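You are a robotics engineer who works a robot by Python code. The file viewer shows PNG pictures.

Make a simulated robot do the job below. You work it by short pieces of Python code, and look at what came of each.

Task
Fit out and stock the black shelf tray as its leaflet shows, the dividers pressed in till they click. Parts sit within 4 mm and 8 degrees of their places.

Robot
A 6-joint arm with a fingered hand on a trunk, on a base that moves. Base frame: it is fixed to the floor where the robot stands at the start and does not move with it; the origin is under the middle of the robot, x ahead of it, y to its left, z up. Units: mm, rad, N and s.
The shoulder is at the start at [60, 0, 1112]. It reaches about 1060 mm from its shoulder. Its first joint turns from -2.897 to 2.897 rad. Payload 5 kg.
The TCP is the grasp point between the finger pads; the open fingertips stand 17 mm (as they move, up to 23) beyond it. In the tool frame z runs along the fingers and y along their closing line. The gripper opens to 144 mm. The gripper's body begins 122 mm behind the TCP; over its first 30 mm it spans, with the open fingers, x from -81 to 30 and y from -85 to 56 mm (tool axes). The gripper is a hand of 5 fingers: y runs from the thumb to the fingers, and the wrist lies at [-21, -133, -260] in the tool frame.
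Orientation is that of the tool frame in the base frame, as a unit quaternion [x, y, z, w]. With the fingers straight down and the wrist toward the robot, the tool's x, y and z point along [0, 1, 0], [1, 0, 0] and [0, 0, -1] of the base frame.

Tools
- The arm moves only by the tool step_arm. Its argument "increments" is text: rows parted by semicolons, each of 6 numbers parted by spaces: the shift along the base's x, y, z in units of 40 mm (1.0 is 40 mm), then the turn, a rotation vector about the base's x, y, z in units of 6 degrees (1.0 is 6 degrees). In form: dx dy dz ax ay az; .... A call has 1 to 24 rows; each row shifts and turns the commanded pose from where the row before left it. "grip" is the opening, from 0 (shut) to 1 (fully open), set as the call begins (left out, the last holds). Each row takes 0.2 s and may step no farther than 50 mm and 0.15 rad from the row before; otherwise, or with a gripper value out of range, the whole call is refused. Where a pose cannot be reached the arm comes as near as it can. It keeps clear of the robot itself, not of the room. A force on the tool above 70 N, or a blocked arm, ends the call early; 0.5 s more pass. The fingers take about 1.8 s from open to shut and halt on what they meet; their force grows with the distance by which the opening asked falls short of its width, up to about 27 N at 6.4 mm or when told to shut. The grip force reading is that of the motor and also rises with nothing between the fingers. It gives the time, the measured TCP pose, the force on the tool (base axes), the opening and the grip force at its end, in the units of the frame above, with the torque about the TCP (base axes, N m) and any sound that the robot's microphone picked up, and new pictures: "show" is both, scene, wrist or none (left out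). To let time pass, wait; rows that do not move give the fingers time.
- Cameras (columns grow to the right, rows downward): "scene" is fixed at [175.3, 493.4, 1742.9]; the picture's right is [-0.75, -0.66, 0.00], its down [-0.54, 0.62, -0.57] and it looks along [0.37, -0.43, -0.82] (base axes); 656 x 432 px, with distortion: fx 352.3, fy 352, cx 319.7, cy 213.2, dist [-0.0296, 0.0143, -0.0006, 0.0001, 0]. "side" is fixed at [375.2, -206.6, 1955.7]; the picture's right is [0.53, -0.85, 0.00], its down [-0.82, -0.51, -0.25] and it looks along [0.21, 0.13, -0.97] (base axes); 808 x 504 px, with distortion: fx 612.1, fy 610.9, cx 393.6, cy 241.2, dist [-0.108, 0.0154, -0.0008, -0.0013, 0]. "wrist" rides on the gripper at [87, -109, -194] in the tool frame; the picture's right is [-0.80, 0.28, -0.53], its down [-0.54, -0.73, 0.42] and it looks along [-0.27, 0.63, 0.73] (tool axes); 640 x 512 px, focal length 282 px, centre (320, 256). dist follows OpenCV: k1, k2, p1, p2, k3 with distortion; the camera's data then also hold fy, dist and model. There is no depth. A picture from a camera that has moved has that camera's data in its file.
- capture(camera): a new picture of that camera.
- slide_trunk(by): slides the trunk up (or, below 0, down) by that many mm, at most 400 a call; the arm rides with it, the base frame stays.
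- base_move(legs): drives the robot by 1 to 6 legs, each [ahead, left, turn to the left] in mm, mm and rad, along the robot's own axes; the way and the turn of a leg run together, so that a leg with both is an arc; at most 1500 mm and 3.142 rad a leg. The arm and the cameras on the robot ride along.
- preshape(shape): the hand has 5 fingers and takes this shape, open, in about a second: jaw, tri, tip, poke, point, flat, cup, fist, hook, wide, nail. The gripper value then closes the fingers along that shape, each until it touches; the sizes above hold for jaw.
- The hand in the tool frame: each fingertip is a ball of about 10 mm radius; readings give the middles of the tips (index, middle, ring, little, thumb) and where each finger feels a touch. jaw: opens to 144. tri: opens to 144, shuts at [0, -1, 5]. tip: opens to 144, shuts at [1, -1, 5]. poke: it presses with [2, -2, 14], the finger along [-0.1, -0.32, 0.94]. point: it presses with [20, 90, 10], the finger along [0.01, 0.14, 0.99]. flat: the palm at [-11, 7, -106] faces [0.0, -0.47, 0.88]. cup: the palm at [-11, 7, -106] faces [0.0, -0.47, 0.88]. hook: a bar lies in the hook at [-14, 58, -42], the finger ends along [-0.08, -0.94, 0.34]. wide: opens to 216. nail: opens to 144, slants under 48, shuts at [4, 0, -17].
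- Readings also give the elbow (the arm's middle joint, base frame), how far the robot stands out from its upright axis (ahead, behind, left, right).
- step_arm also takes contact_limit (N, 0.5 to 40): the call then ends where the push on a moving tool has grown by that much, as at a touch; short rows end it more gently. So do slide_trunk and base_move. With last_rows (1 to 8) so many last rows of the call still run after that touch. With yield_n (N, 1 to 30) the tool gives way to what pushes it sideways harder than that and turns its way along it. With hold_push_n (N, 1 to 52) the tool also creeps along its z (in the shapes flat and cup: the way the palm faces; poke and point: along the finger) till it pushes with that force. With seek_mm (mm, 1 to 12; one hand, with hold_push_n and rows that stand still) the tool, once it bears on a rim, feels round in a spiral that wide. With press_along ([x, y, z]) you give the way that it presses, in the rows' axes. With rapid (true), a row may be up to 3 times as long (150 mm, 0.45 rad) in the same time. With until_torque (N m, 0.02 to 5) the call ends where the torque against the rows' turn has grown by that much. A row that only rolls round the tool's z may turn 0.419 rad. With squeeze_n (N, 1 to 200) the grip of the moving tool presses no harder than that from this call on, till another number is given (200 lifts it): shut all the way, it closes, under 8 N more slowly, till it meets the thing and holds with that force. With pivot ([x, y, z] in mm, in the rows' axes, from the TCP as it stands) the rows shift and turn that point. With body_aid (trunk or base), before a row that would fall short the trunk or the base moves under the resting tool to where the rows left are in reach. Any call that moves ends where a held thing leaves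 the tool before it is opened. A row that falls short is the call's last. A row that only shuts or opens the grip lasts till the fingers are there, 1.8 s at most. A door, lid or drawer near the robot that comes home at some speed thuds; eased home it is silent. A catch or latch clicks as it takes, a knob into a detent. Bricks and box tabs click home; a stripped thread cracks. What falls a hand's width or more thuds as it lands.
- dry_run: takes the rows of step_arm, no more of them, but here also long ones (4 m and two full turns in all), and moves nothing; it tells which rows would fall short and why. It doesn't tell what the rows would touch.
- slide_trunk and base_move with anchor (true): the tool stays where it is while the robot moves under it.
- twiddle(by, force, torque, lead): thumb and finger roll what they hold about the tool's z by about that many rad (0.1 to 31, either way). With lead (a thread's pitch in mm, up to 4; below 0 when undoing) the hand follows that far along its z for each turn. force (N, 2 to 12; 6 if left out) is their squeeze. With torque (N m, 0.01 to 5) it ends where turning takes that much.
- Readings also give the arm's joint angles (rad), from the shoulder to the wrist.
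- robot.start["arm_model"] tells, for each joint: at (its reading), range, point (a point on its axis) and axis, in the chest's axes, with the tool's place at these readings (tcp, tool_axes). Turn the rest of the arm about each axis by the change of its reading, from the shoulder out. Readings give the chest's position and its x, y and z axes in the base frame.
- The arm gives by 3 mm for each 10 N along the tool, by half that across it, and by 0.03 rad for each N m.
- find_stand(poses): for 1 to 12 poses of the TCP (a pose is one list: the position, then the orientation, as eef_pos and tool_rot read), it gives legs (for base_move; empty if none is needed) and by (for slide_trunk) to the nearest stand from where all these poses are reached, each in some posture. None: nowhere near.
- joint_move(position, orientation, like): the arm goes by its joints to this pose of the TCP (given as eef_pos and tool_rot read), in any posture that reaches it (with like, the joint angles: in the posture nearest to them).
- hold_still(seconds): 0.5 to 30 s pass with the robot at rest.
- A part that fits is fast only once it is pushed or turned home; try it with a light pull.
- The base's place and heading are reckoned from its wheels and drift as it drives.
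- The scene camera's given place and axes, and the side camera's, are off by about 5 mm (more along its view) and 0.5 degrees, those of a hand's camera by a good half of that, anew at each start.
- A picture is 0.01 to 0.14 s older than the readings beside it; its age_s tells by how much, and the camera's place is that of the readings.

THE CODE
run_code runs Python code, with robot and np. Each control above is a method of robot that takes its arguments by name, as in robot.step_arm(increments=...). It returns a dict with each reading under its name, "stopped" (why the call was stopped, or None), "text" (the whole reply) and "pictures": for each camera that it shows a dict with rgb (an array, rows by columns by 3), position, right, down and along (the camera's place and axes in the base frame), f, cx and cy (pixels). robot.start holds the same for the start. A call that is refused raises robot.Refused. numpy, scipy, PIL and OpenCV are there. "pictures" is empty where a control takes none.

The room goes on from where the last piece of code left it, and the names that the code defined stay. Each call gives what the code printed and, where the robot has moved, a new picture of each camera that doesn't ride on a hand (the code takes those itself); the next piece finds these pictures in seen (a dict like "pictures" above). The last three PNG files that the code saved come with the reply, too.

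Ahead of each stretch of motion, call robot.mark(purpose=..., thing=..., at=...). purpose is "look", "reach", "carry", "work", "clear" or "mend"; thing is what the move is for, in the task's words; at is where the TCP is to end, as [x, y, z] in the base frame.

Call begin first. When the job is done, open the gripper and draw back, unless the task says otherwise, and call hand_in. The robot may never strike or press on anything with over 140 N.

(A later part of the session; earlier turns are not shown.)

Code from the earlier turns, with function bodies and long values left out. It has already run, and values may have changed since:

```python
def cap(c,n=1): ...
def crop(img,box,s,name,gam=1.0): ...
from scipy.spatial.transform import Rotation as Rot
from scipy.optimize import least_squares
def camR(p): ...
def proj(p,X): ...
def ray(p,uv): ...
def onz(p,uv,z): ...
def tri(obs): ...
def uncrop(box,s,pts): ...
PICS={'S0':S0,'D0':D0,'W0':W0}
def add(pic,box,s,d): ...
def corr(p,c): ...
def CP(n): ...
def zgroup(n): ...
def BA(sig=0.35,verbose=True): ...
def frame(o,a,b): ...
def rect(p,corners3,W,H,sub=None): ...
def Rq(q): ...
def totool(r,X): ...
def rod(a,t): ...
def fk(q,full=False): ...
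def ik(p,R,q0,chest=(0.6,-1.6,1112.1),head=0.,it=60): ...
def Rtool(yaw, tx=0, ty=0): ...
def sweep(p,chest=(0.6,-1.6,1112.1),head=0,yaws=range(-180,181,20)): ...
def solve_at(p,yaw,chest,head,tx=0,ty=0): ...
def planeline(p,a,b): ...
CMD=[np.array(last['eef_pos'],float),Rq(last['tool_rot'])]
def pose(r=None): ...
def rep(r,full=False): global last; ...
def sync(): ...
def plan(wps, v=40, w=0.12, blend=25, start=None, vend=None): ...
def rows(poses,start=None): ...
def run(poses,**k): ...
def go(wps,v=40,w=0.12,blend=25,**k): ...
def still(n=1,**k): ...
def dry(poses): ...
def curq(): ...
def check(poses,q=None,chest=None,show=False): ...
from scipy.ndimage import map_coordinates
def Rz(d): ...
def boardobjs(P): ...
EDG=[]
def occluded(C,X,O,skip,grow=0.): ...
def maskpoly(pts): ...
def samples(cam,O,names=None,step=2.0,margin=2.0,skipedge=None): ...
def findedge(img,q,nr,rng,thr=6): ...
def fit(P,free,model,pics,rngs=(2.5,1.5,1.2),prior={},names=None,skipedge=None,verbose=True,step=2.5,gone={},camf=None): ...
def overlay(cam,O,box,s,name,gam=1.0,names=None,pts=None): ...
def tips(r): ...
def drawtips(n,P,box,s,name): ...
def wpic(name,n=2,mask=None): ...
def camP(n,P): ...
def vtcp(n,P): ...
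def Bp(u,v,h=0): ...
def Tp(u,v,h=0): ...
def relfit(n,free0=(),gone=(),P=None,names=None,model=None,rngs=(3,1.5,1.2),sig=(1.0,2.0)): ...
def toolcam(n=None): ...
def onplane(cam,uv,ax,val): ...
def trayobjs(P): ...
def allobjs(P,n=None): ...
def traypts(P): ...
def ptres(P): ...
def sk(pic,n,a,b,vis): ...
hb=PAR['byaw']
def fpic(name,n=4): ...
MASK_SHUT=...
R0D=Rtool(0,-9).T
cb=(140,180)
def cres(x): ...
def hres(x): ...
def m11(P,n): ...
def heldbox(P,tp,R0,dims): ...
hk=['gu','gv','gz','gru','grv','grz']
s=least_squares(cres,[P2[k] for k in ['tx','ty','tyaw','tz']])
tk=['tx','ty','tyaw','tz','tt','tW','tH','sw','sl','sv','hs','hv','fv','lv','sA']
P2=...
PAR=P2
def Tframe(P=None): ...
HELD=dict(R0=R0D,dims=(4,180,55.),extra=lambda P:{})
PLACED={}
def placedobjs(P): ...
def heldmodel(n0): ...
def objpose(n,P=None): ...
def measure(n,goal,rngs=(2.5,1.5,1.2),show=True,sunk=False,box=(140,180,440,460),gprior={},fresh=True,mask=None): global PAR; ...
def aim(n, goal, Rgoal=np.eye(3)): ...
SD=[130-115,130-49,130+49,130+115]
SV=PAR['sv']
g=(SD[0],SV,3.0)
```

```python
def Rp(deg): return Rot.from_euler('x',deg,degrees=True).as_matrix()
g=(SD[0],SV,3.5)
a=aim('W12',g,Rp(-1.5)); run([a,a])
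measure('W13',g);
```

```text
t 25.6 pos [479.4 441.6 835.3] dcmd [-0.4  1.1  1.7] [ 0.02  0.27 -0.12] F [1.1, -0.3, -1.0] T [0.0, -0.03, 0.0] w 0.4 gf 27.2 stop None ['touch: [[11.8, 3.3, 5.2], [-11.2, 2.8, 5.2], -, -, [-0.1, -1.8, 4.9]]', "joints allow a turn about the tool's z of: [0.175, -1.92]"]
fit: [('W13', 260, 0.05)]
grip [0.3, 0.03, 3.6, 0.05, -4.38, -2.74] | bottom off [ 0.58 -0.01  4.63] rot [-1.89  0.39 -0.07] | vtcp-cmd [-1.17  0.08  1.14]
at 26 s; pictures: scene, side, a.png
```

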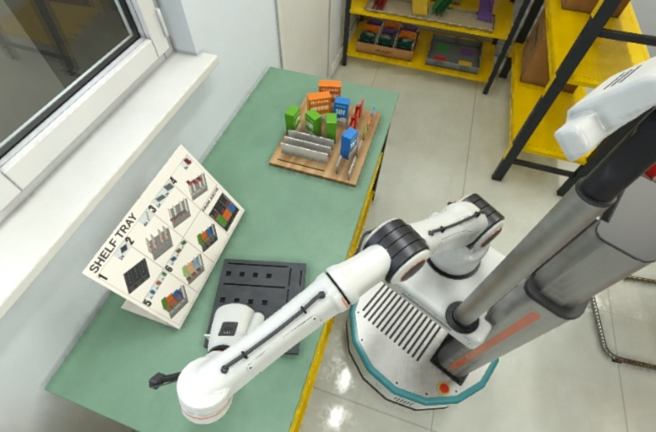

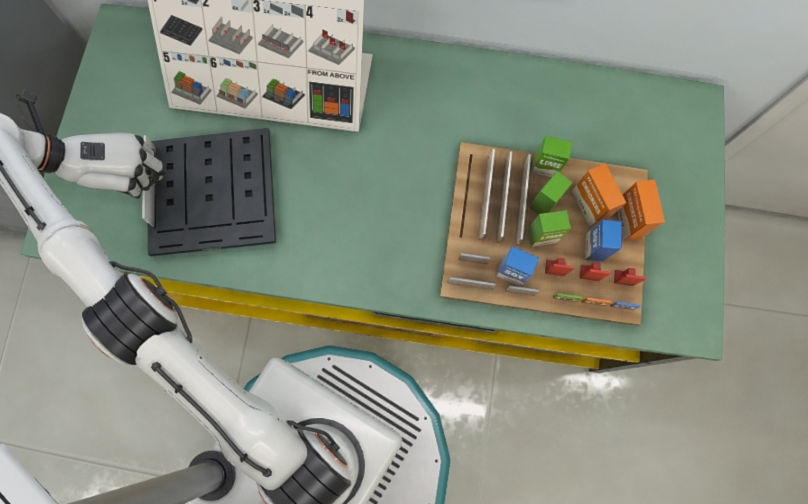

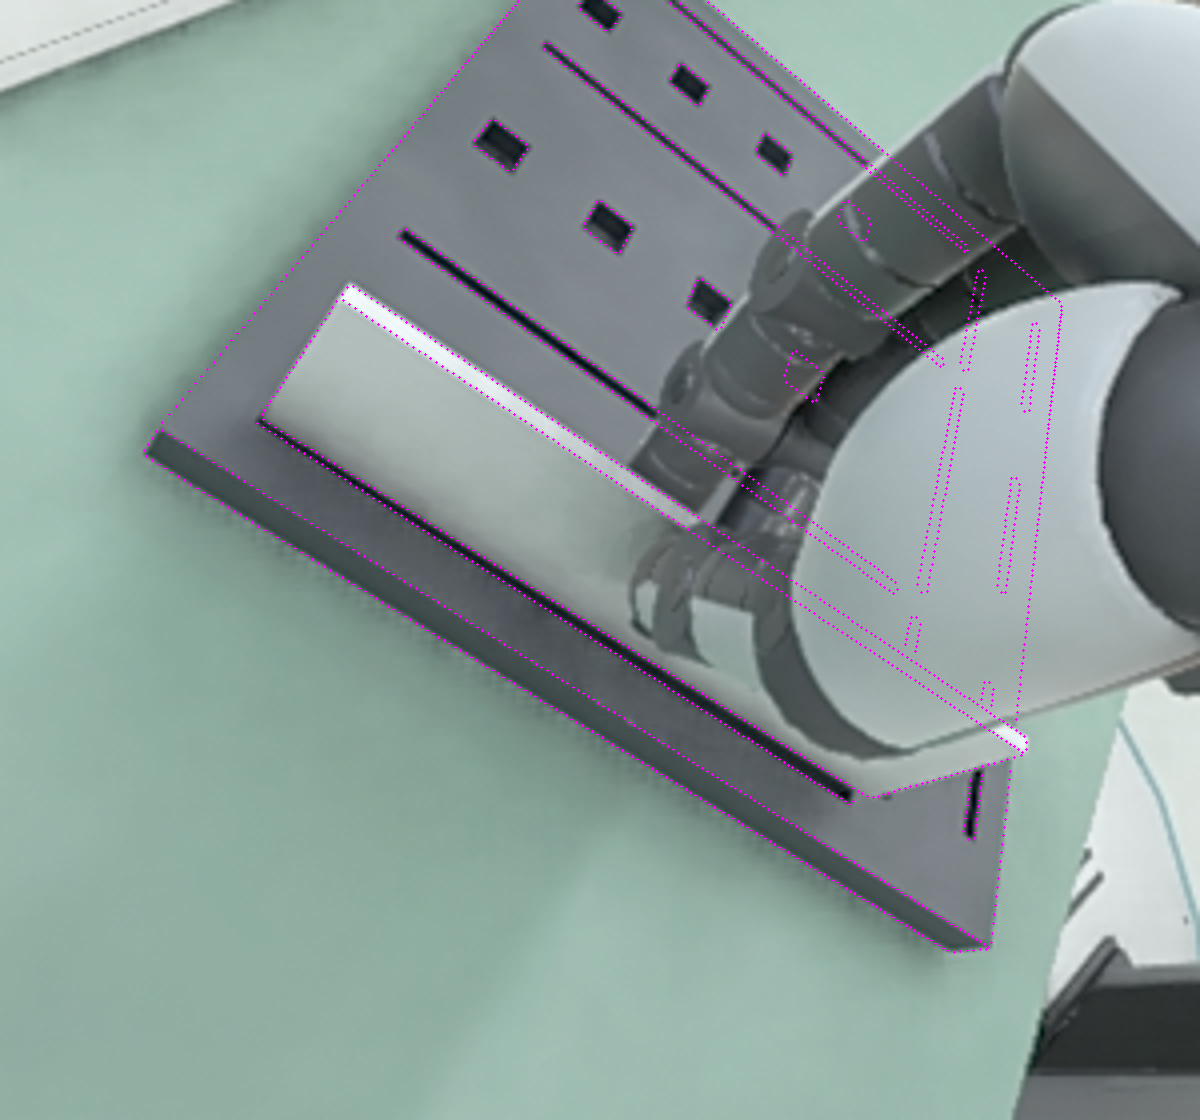

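```python
a1=aim('W13',(SD[0],SV,4.2),Rp(-1.9)); a2=aim('W13',(SD[0],SV,2.0),Rp(-1.7)); a3=aim('W13',(SD[0],SV,0.0),Rp(-1.3))
r=run([a1,a2,a3],contact_limit=3)
measure('W14',g);
```

```text
t 26.7 pos [476.8 442.5 829.2] dcmd [-2.   1.5  0.3] [-0.19  0.06 -0.17] F [1.2, -1.4, -0.7] T [-0.02, -0.01, 0.01] w 0.4 gf 27.3 stop None ['touch: [[12.1, 3.0, 4.4], [-12.2, 2.4, 3.9], -, -, [-1.4, -1.6, 4.8]]', "joints allow a turn about the tool's z of: [0.175, -1.92]"]
fit: [('W14', 208, 0.07)]
grip [0.03, -0.01, 3.64, -0.3, -4.94, -2.81] | bottom off [-0.14  0.3  -0.16] rot [-1.53 -0.86 -0.15] | vtcp-cmd [-1.13  0.96  0.92]
at 27 s; pictures: scene, side, a.png
```

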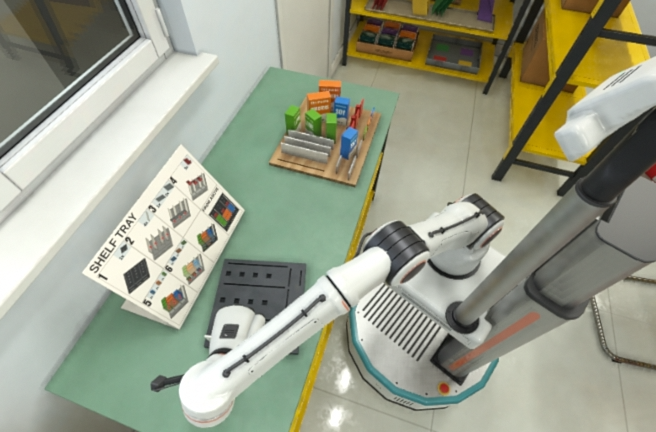

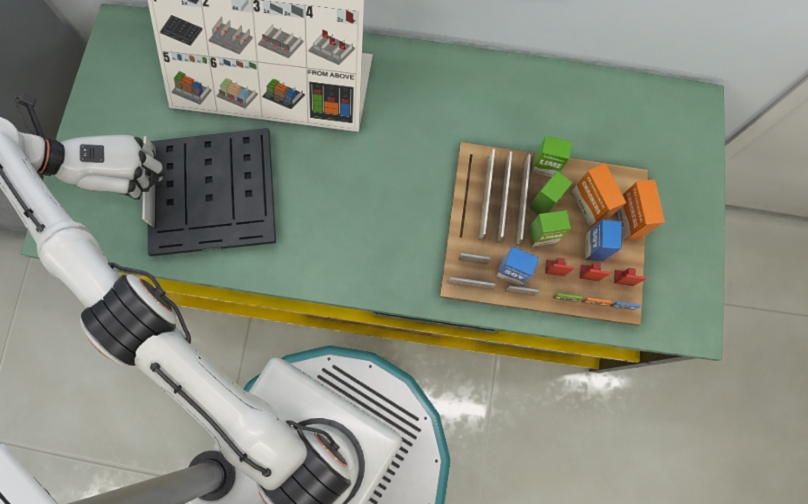

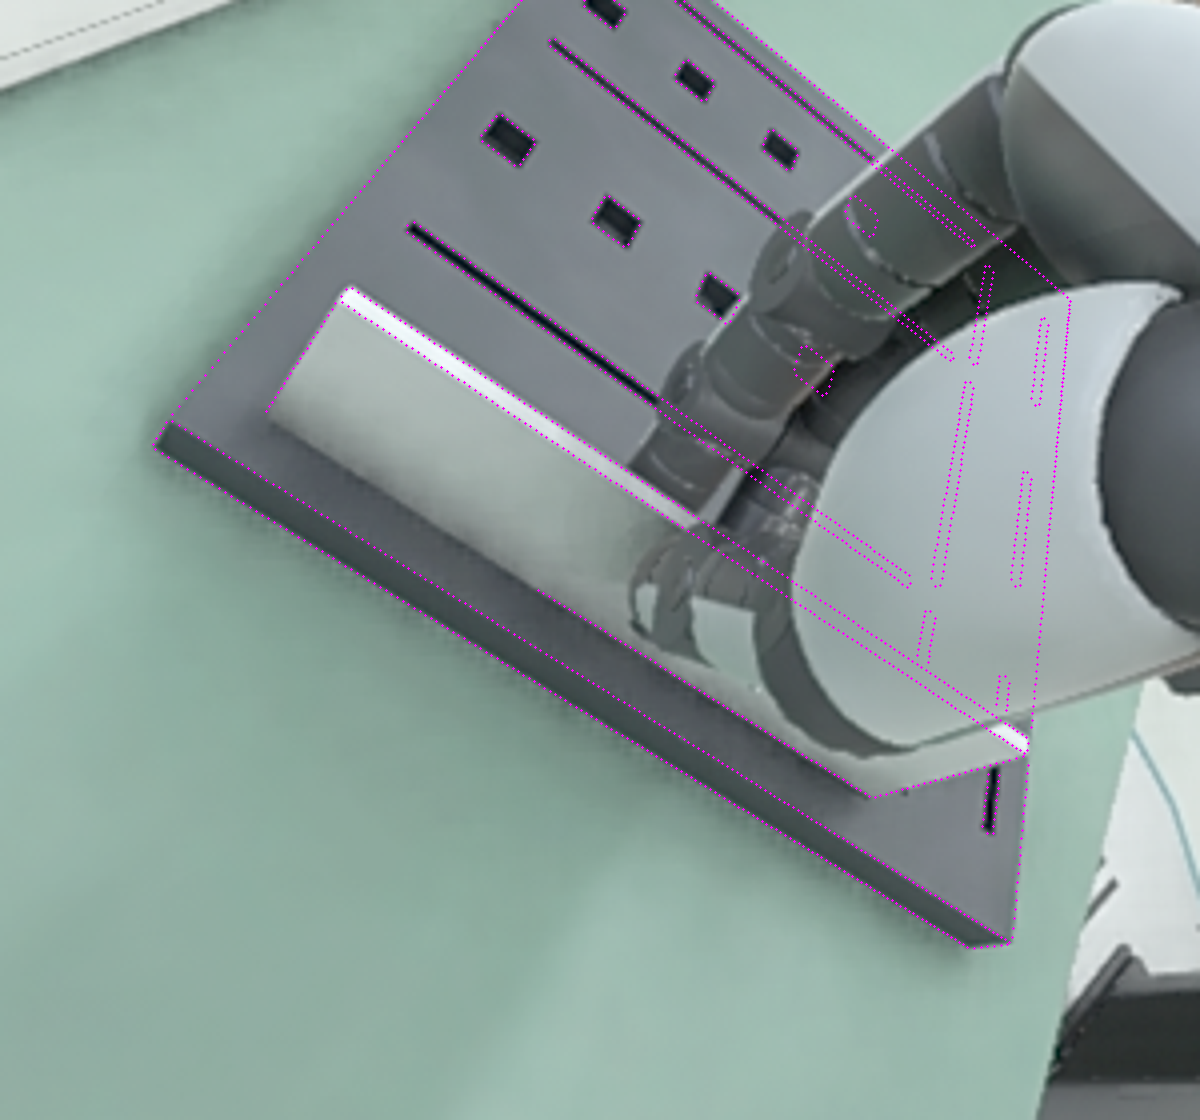

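```python
robot.mark(purpose='work',thing='first divider',at=list(CMD[0]-[0,0,10]))
A=[aim('W14',(SD[0],SV+0.15,h),Rot.from_euler('xy',[pi,-0.5],degrees=True).as_matrix()) for h,pi in [(-2,-0.5),(-4,0),(-7,0),(-10,0),(-12,0)]]
r=run(A,contact_limit=6)
measure('W15',g,sunk=True);
```

```text
t 28.4 pos [476.4 441.8 820.8] dcmd [-1.5  2.1  3.7] [0.08 0.02 0.  ] F [0.7, 1.4, 1.1] T [0.01, 0.0, 0.02] w 0.4 gf 26.9 stop stopped in row 5: the force on the tool changed by as much as was asked; the commanded pose now lies on the row's line, as far along as the tool got ['touch: [[11.3, 2.7, 5.4], [-11.5, 1.4, 4.6], -, -, [-1.2, -2.0, 4.7]]', "joints allow a turn about the tool's z of: [0.349, -1.745]", 'heard: snap', "stopped in row 5: the force on the tool changed by as much as was asked; the commanded pose now lies on the row's line, as far along as the tool got"]
fit: [('W15', 145, 0.11)]
grip [-0.02, 0.2, 3.61, -0.68, -5.72, -3.2] | bottom off [ 1.01  0.04 -9.72] rot [-0.37 -1.15 -0.24] | vtcp-cmd [ 0.7  -1.49 -0.46]
at 28 s; pictures: scene, side, a.png
```

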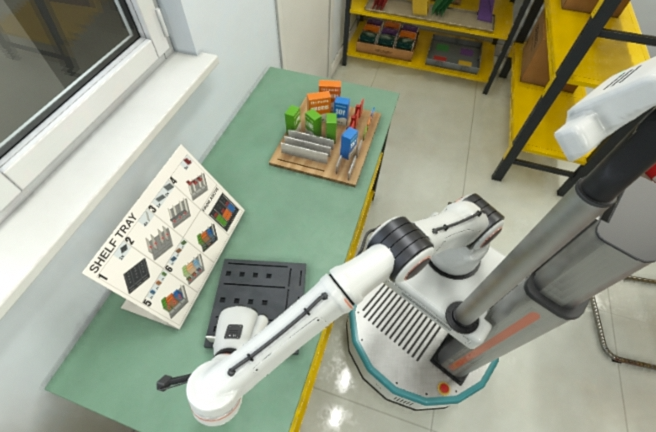

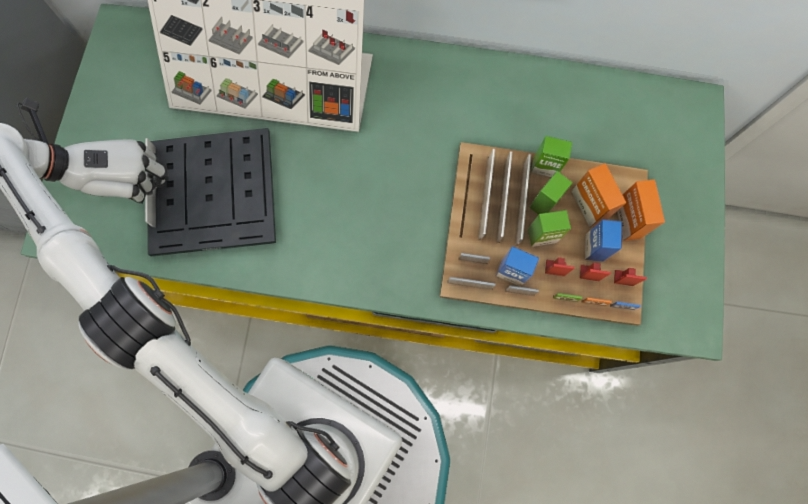

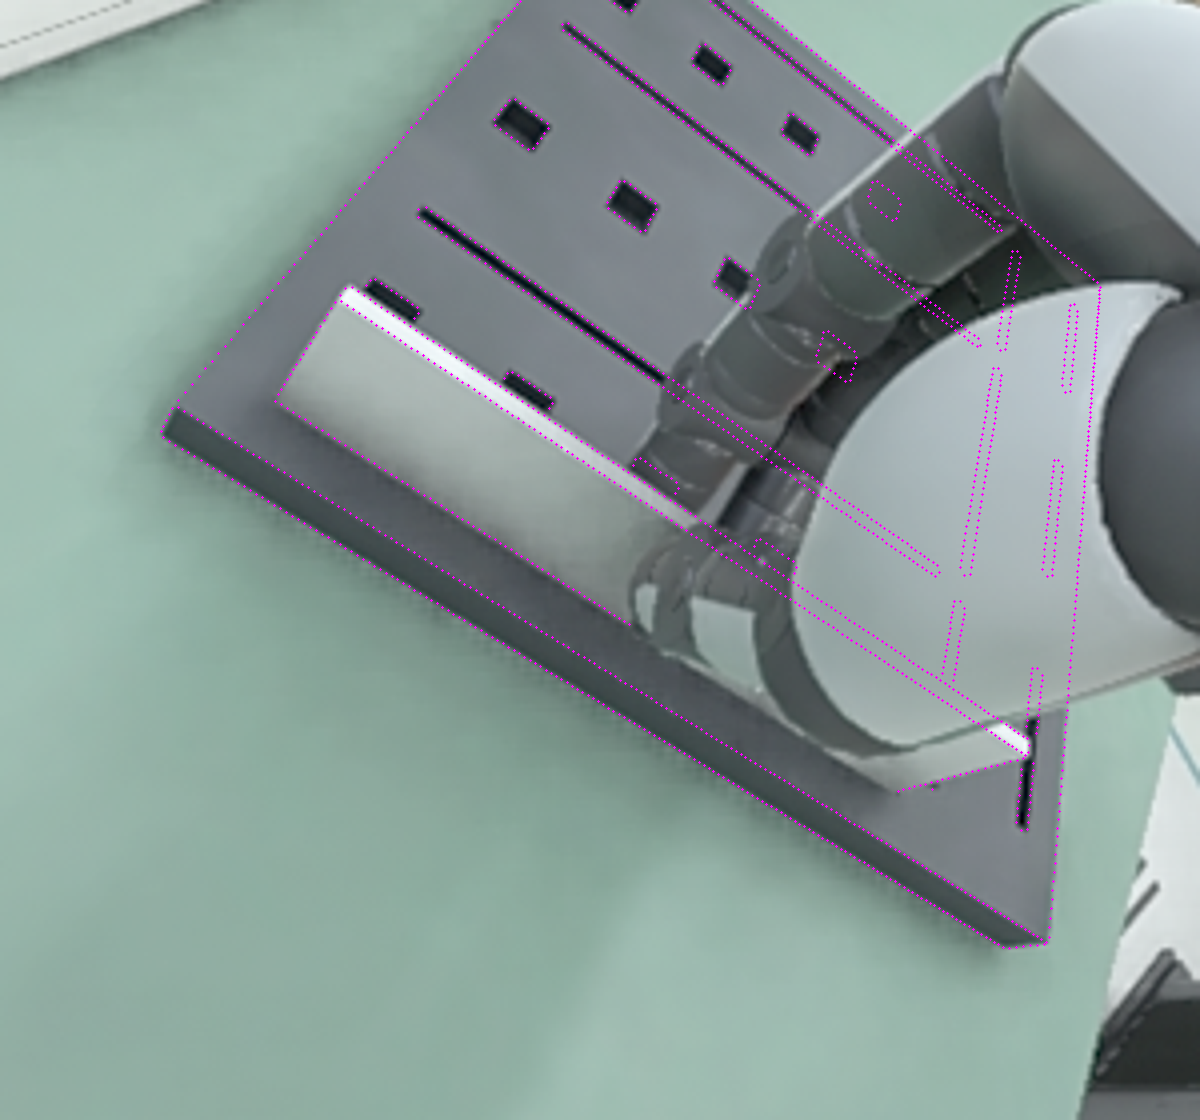

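```python
p0=CMD[0].copy()
r=run([(p0+[0,0,h],CMD[1]) for h in (0.6,1.2,1.8,2.4,3.0,3.6)],contact_limit=3.5)
measure('W16',g,sunk=True);
```

```text
t 29.8 pos [476.5 441.7 820.9] dcmd [ 0.1 -0.1 -3.5] [0. 0. 0.] F [0.6, 2.2, -1.0] T [0.01, -0.01, 0.01] w 0.4 gf 26.9 stop stopped in row 4: the force on the tool changed by as much as was asked; the commanded pose now lies on the row's line, as far along as the tool got ['touch: [[12.0, 2.1, 5.5], [-12.1, 0.6, 4.0], -, -, [-1.8, -1.7, 5.1]]', "joints allow a turn about the tool's z of: [0.349, -1.745]", "stopped in row 4: the force on the tool changed by as much as was asked; the commanded pose now lies on the row's line, as far along as the tool got"]
fit: [('W16', 145, 0.1)]
grip [-0.13, 0.25, 3.43, -0.66, -5.72, -3.22] | bottom off [ 1.    0.09 -9.64] rot [-0.33 -1.09 -0.28] | vtcp-cmd [ 0.66 -1.54 -0.32]
at 30 s; pictures: scene, side, a.png
```

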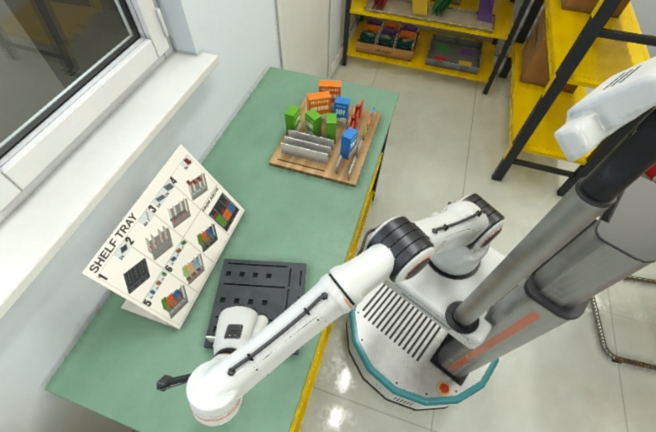

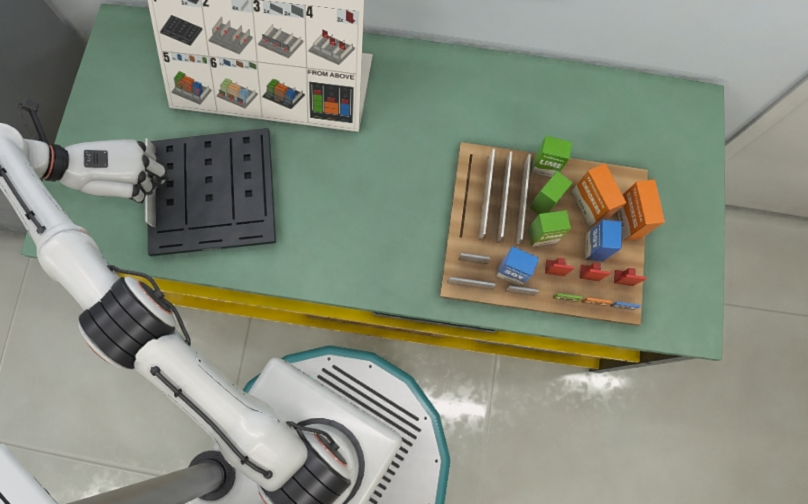

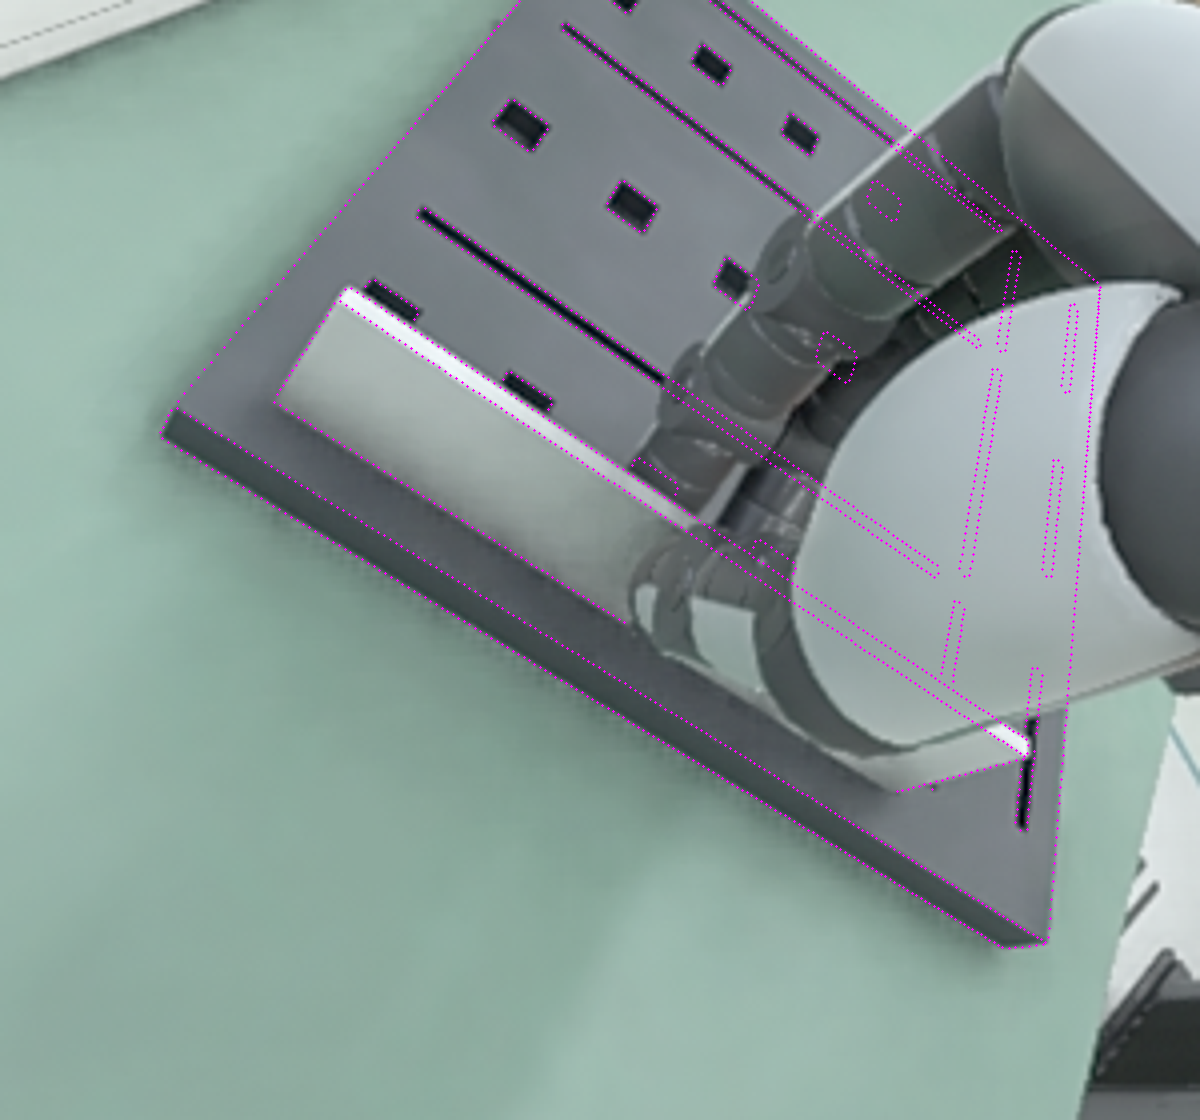

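```python
PLACED['pd0']=(SD[0],SV,4,180,45.3); GONE=['D0']
def bfit(n,excl=(),mask=None,free=()):
    global PAR
    wpic(n,2,mask); nm=[k for k in boardobjs(PAR) if k not in GONE and k not in excl and k!='tray']
    PAR=relfit(n,free0=free,gone=tuple(GONE),names=nm,rngs=(3,1.5,1.2)); p,R=vtcp(n,PAR)
    print('vtcp-cmd',p-CMD[0],np.degrees(Rot.from_matrix(R@CMD[1].T).as_rotvec())); return p,R
def fix(n,g,Rg):
    p,R=vtcp(n,PAR); return np.array(g)-(p-CMD[0]),CMD[1]@R.T@Rg
def release(grip,thing,up=40):
    robot.mark(purpose='clear',thing=thing,at=list(CMD[0]+[0,0,up])); return still(1,grip=grip)
release(0.078,'first divider')
g=Bp(63-1.2,215,PAR['Dh']-3.3); Rg=Rtool(hb,-9)
robot.mark(purpose='reach',thing='second divider',at=list(g))
ps=plan([(CMD[0]+[0,0,60],None),(g+[0,0,65],Rg),(g+[0,0,24],Rg)],v=46,blend=20); check(ps); print([ (p-ps[0][0]).round() for p,R in ps[:4]],[ (p-g).round() for p,R in ps[-4:]])
run(ps); bfit('W17'); crop(PICS['W17']['rgb'],(140,200,420,450),4,'a.png')
```

```text
t 31.3 pos [477.5 440.1 820.9] dcmd [ 1.  -1.6  0. ] [-0.07 -0.14  0.11] F [-0.1, 0.7, -0.2] T [-0.01, 0.01, 0.02] w 12.5 gf 0.1 stop None ['mean force: [-0.5, 0.73, -0.11]', "joints allow a turn about the tool's z of: [0.349, -1.745]"]
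19 rows; max err 0.0 max dq [0.08 0.11 0.18 0.07 0.12 0.09] min|q5| 1.28 end [-0.27  0.44  1.72 -1.29  1.28  1.59]
[array([0., 0., 0.]), array([ 5., -8., 35.]), array([ 26., -46.,  36.]), array([ 48., -85.,  36.])] [array([-28.,  49.,  65.]), array([-6., 11., 64.]), array([-0.,  0., 42.]), array([ 0.,  0., 24.])]
t 36.2 pos [ 816.1 -154.9  845.3] dcmd [ 0.9 -1.1  2.7] [ 0.02 -0.15  0.23] F [-0.4, -0.3, 0.2] T [-0.01, 0.02, 0.05] w 10.9 gf 0.0 stop None ["joints allow a turn about the tool's z of: [2.618, -1.047]"]
fit: [('W17', 827, 0.17)]
vtcp-cmd [ 1.9  -1.8   1.83] [ 0.06 -0.17  0.18]
at 36 s; pictures: scene, side, a.png
```

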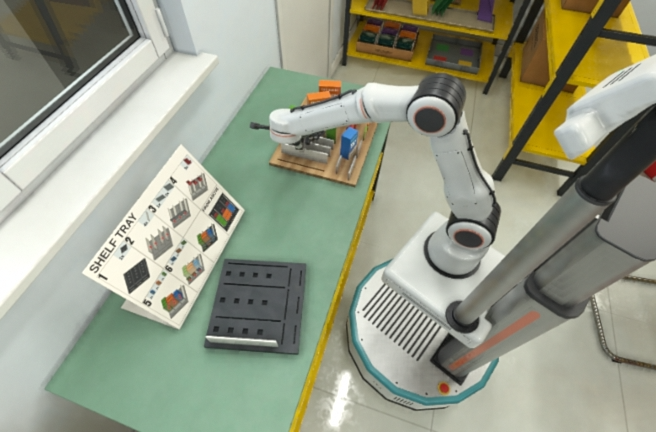

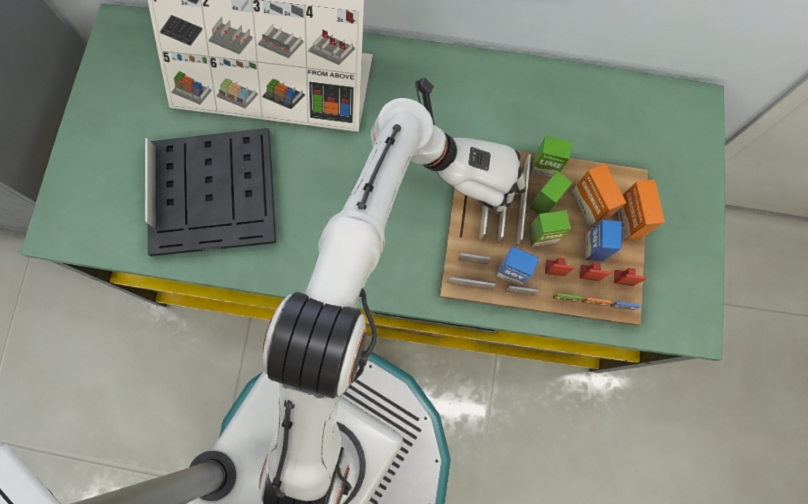

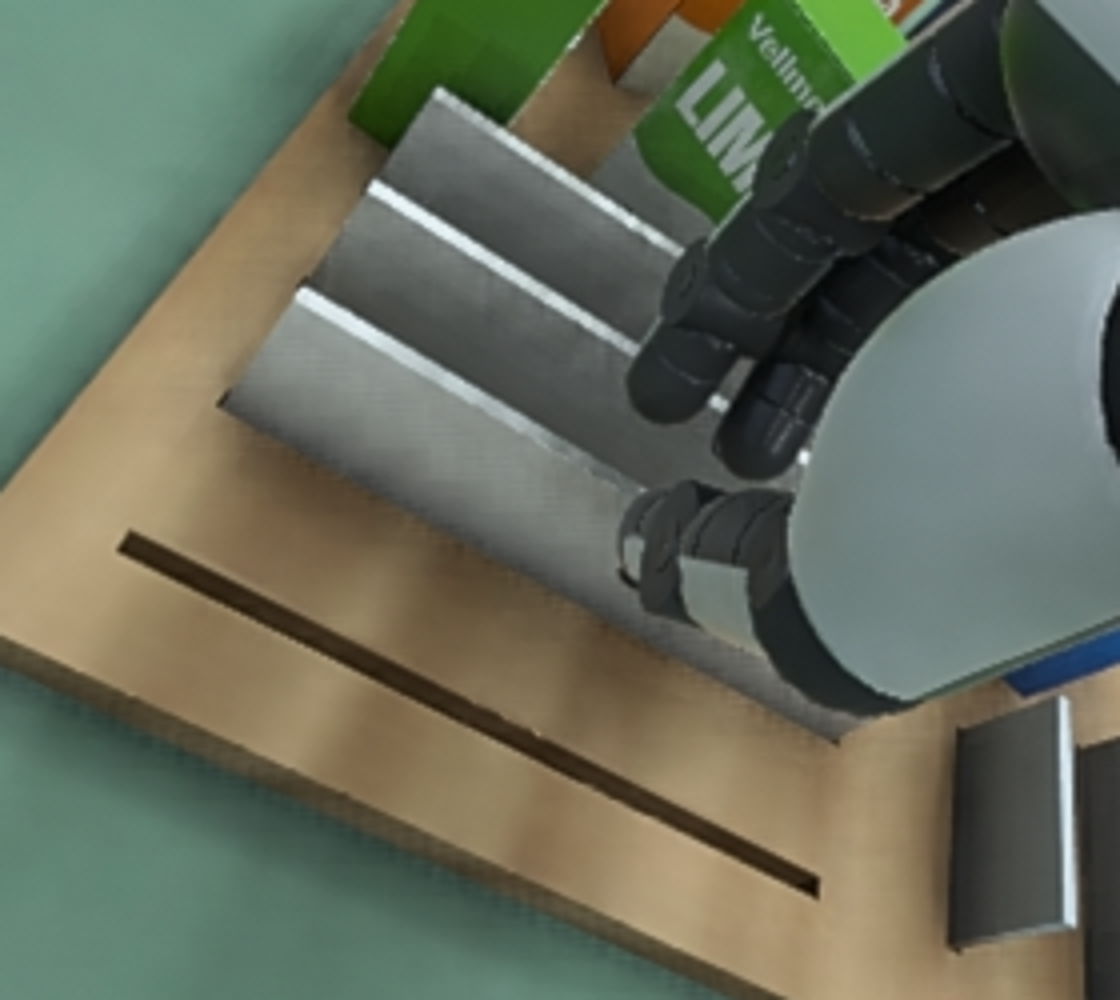

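```python
def descend(g,Rg,hs=(13,6,2,0),lim=6):
    r=run([(g+[0,0,h],Rg) for h in hs],contact_limit=lim)
    if r['stopped']: raise RuntimeError('stopped on the way down')
def setgrip(**k): PAR.update(k)
def predict(goal,Rgoal=np.eye(3),off=(0,0,0)):
    c,R,h=heldbox(PAR,(np.zeros(3),np.eye(3)),HELD['R0'],HELD['dims']); b=c-R[:,2]*h[2]
    o,Rt=Tframe(); Rw=Rt@Rgoal@R.T; return o+Rt@np.array(goal,float)-Rw@b-np.array(off),Rw
g1,R1=fix('W17',g,Rg); off=g-g1
descend(g1,R1)
r=still(1,grip=0.0)
setgrip(gu=0.3,gv=0.3,gz=3.4,gru=0.3,grv=-4.3,grz=-2.)
goal=(SD[1],SV,10.); hp_,hR=predict(goal,Rp(-1.5),off=(0.7,-0.7,1.0))
robot.mark(purpose='carry',thing='second divider',at=list(hp_-[0,0,20]))
p0=CMD[0].copy(); run([(p0+[0,0,h],CMD[1]) for h in (4,11)]+plan([(p0+[0,0,55],None),(hp_+[0,0,28],hR),(hp_,hR)],v=46,blend=20,start=(p0+[0,0,11],CMD[1])))
measure('W18',goal,rngs=(4,3,2,1.2));
```

```text
t 37.7 pos [ 814.8 -151.9  818. ] dcmd [1.5 0.1 1.2] [-0.32 -0.08  0.05] F [-0.9, -0.7, 1.5] T [-0.05, -0.01, -0.01] w 11.0 gf 0.1 stop None ['touch: [-, [-12.7, 37.5, 3.1], -, -, -]', "joints allow a turn about the tool's z of: [2.618, -1.047]"]
t 39.2 pos [ 814.8 -151.5  817.7] dcmd [1.5 0.5 0.9] [-0.32 -0.08  0.05] F [0.0, 1.1, 0.4] T [0.0, 0.03, 0.03] w 1.5 gf 27.1 stop None ['mean force: [-0.3, 0.05, 1.98]', 'touch: [[11.8, 3.2, 2.8], [-12.0, 3.2, 3.4], -, -, [0.9, -1.0, 4.8]]', "joints allow a turn about the tool's z of: [2.618, -1.047]"]
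t 44.0 pos [516.2 389.  840.7] dcmd [-0.9 -0.3  1.4] [ 0.05 -0.41 -0.17] F [1.5, -0.6, -0.8] T [0.02, 0.01, -0.01] w 1.5 gf 27.2 stop None ['touch: [[12.2, 2.9, 3.9], [-12.8, 2.5, 4.3], -, -, [0.3, -1.3, 4.5]]', "joints allow a turn about the tool's z of: [0.524, -1.745]"]
fit: [('W18', 270, 0.24)]
grip [3.31, -0.42, 1.36, 1.21, -1.53, -0.88] | bottom off [-0.91 -1.09  8.46] rot [-0.61  2.54  0.67] | vtcp-cmd [-1.08 -0.39  1.65]
at 44 s; pictures: scene, side, a.png
```

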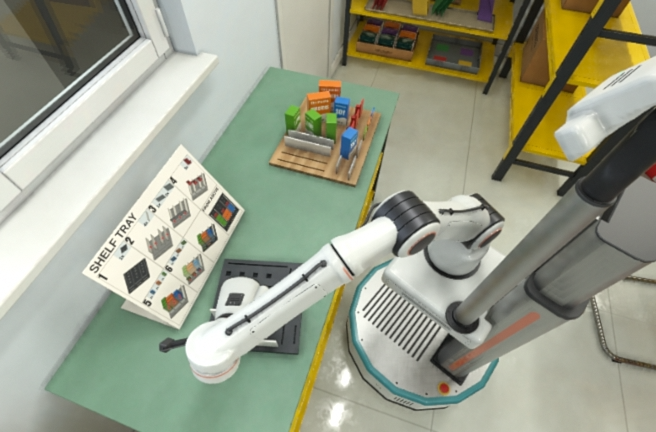

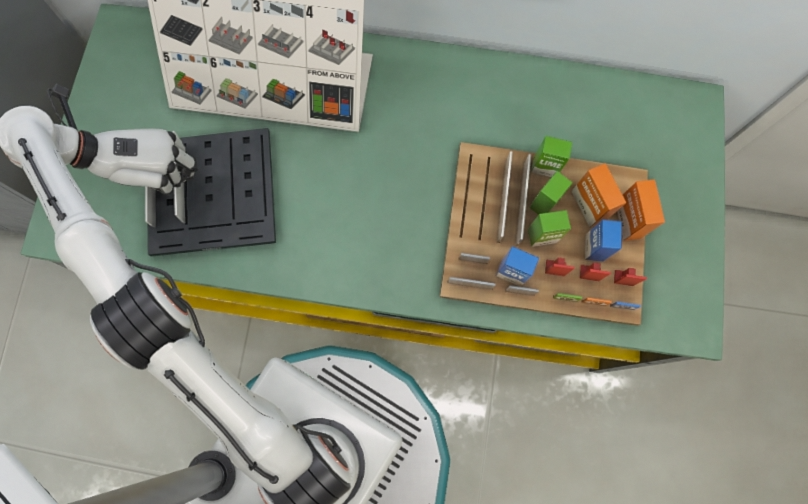

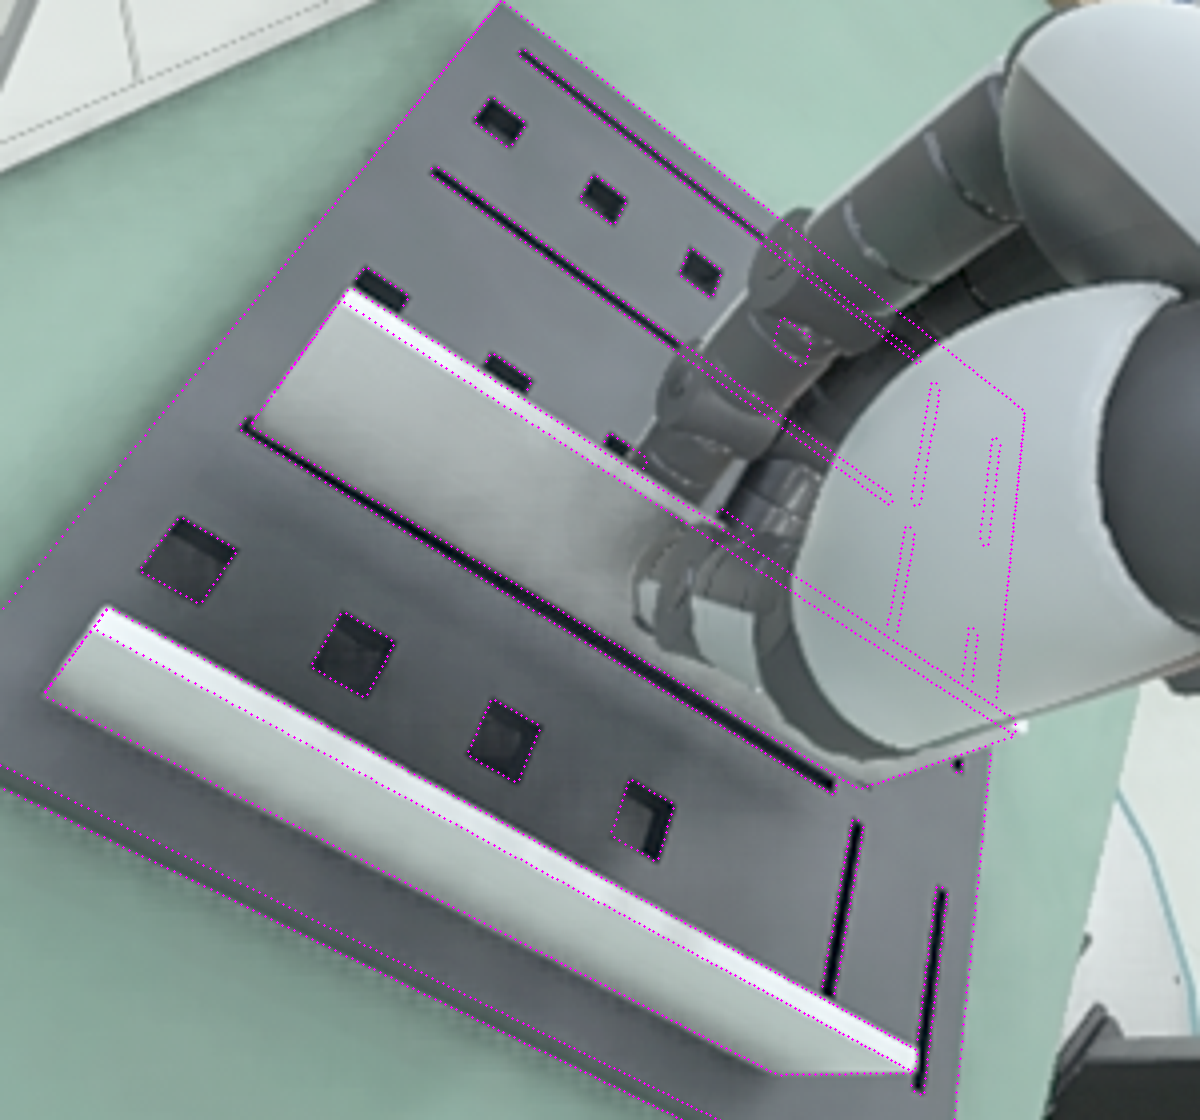

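```python
def outward(cam,O,o,ei,q,nr):
    c,R,h=O[o]; a,b,ax,s=EDG[ei]; lc=(cam['position']-c)@R
    vis=[s[k]*lc[ax[k]]>h[ax[k]] for k in range(2)]
    if all(vis): return 0
    k=0 if vis[0] else 1; fc=np.zeros(3); fc[ax[k]]=s[k]
    return np.sign(((q-proj(cam,c+R@(fc*h))[0])*nr).sum(1).mean())
def findsigned(F,q,nr,rng,thr=8):
    s=np.arange(-rng-0.75,rng+0.76,0.25); tg=np.c_[nr[:,1],-nr[:,0]]; v=0
    for k in (-0.7,0,0.7):
        pts=q[:,None]+s[None,:,None]*nr[:,None]+k*tg[:,None]; v=v+map_coordinates(F,[pts[...,1],pts[...,0]],order=1)/3
    g=v[:,:-4]-v[:,4:]; ss=s[2:-2]; gw=g*np.exp(-0.5*(ss/(rng*1.5))**2)
    pk=np.zeros_like(g,bool); pk[:,1:-1]=(g[:,1:-1]>=g[:,:-2])&(g[:,1:-1]>g[:,2:])
    i=np.clip((gw*pk).argmax(1),1,len(ss)-2); r=np.arange(len(q)); a,b,c=g[r,i-1],g[r,i],g[r,i+1]
    off=ss[i]+0.25*np.clip(0.5*(a-c)/np.minimum(a-2*b+c,-1e-6),-1,1)
    return q+off[:,None]*nr,(b>thr)&pk[r,i],b
FEAT={'white':lambda I:I.min(-1),'red':lambda I:I[...,0]-I[...,1],'green':lambda I:I[...,1]-I[...,2],'blue':lambda I:I[...,2]-I[...,0],'orange':lambda I:I[...,0]-I[...,2]}
def fitheld(n,P,rngs,pr,sunk=False,keys=None):
    keys=keys or hk; P=dict(P); P0=dict(P); cam=camP(n,P); tp=vtcp(n,P); F=FEAT[HELD.get('feat','white')](cam['f32'])
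    base=heldmodel(n)(P,n)
    def objs(Q): return HELD['objs'](Q,tp) if HELD.get('objs') else {'held':heldbox(Q,tp,HELD['R0'],HELD['dims'])}
    def ske(o,a,b,vis): return (sunk and a[2]==-1 and b[2]==-1) or (HELD['skip'](o,a,b,vis) if HELD.get('skip') else False)
    for rng in rngs:
        Oh=objs(P); O={k:v for k,v in base.items() if k!='held' and k[0]!='s'}; O.update(Oh); it=[]
        for o,ei,l,q,nr in samples(cam,O,list(Oh),1.2,1.5,ske):
            sg=outward(cam,O,o,ei,q,nr)
            if sg==0 or HELD.get('objs'):
                if rng>1.6 and sg==0: continue
                if sg==0: m,ok,g=findedge(cam['f32'],q,nr,rng); g=g*0.4
                else: m,ok,g=findsigned(F,q,nr*sg,rng)
            else: m,ok,g=findsigned(F,q,nr*sg,rng)
            if ok.any(): it.append((o,l[ok],m[ok],nr[ok],np.minimum(g[ok]/30,1)*min(2.,max(1,np.sqrt(25/len(q))))))
        m,nr,w=[np.concatenate([i[k] for i in it]) for k in (2,3,4)]
        def res(x,raw=False):
            Q={**P,**dict(zip(keys,x))}; Oh=objs(Q); X=np.concatenate([Oh[o][0]+(l*Oh[o][2])@Oh[o][1].T for o,l,*_ in it])
            e=((proj(cam,X)-m)*nr).sum(1)
            if raw: return e
            return np.r_[e*w/max(0.3,rng*0.2),[(Q[k]-(P0[k] if mm is None else mm))/s for k,(mm,s) in pr.items() if k in keys]]
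        s=least_squares(res,[P[k] for k in keys],loss='soft_l1',max_nfev=20); P.update(zip(keys,s.x))
    e=res(s.x,True); return P,(len(e),round(float(np.median(np.abs(e))),2),round(float((np.abs(e)<0.35).mean()),2))
def measure(n,goal,rngs=(3,2,1.5,1.2),show=True,sunk=False,box=(140,180,440,460),gprior={},fresh=True,mask=None,trngs=(3,1.5,1.2),zoom=4):
    global PAR
    if fresh: wpic(n,4,MASK_SHUT if mask is None else mask)
    ek=[f'e{n}_{i}' for i in range(6)]; P=dict(PAR)
    for k in ek: P.setdefault(k,0.)
    pr={k:(0,0.5 if i<3 else 1.0) for i,k in enumerate(ek)}
    P=fit(P,ek,heldmodel(n),[n],rngs=trngs,step=2,prior=pr,names=list(trayobjs(P)),verbose=True)
    pr=dict(gu=(None,0.5),gv=(None,2),gz=(None,1),gru=(None,2),grv=(None,2),grz=(None,2)); pr.update(gprior)
    P,qual=fitheld(n,P,rngs,pr,sunk)
    PAR=P; b,R=objpose(n)
    print('held',qual,'grip',[round(float(P[k]),2) for k in hk],'| bottom off',b-np.r_[goal[:2],0],'rot',np.degrees(Rot.from_matrix(R).as_rotvec()),'| vtcp-cmd',vtcp(n,P)[0]-CMD[0])
    if show:
        O=heldmodel(n)(P,n)
        if HELD.get('objs'): O.pop('held'); O.update(HELD['objs'](P,vtcp(n,P)))
        overlay(camP(n,P),O,box,zoom,'a.png',0.6)
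    return b,R
setgrip(gu=0.8,gv=0.3,gz=3.4,gru=0.3,grv=-3.3,grz=-1.)
measure('W18',goal,rngs=(5,4,3,2,1.5,1.2),fresh=False);
```

```text
fit: [('W18', 887, 0.12)]
held (343, 0.23, 0.63) grip [3.2, -0.43, 1.42, 1.26, -1.58, -0.88] | bottom off [-0.96 -1.06  8.53] rot [-0.56  2.49  0.66] | vtcp-cmd [-1.09 -0.39  1.65]
at 44 s; pictures: a.png
```

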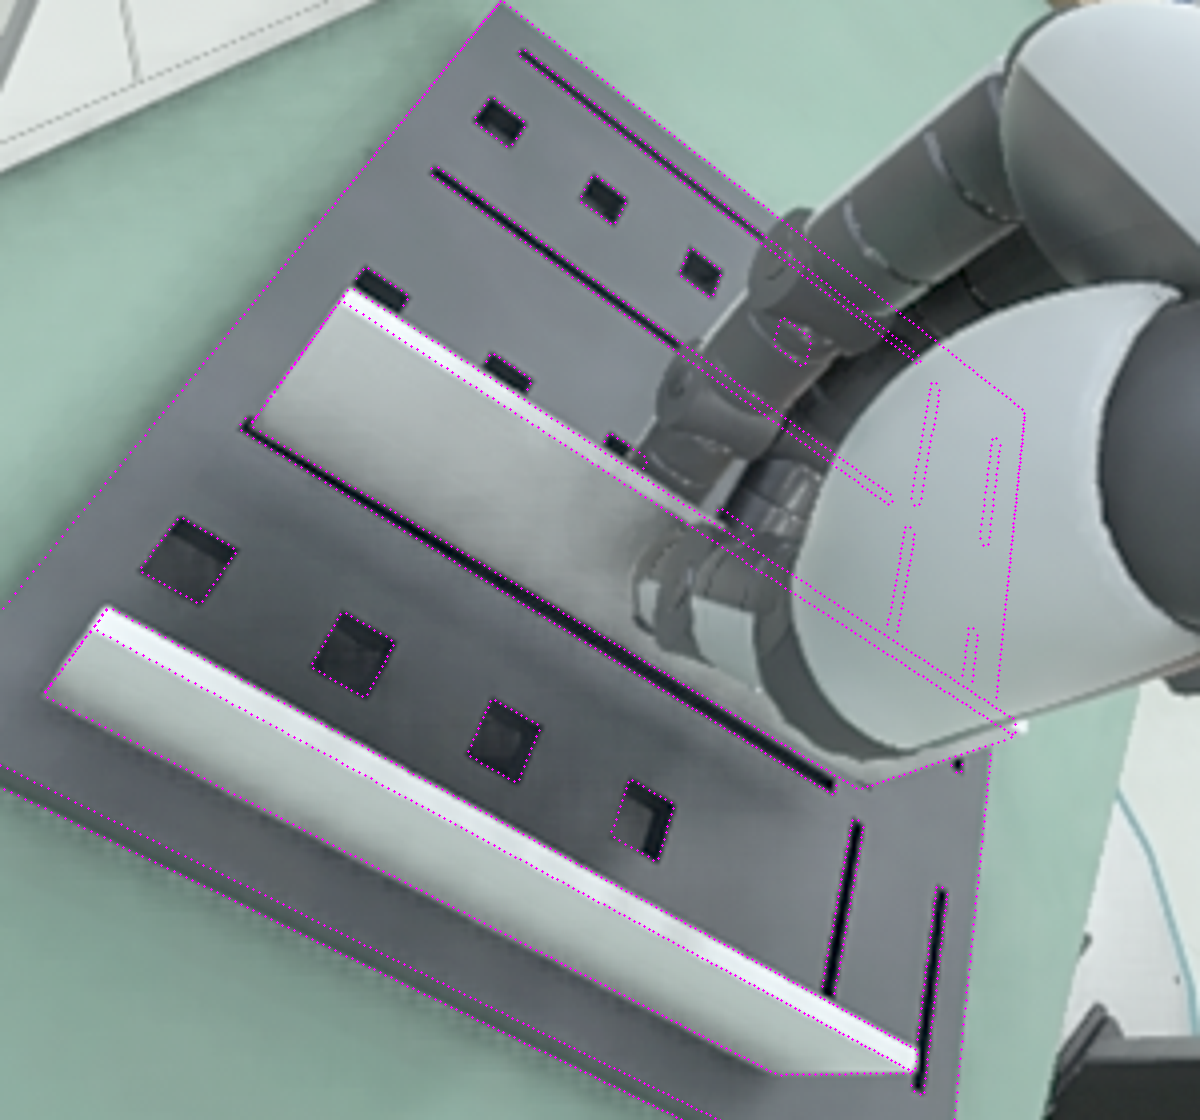

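```python
crop(PICS['W18']['rgb'],(190,240,270,320),12,'a.png',0.6); crop(PICS['W18']['rgb'],(320,335,410,395),12,'b.png',0.6)
```

```text
at 44 s; pictures: a.png, b.png
```

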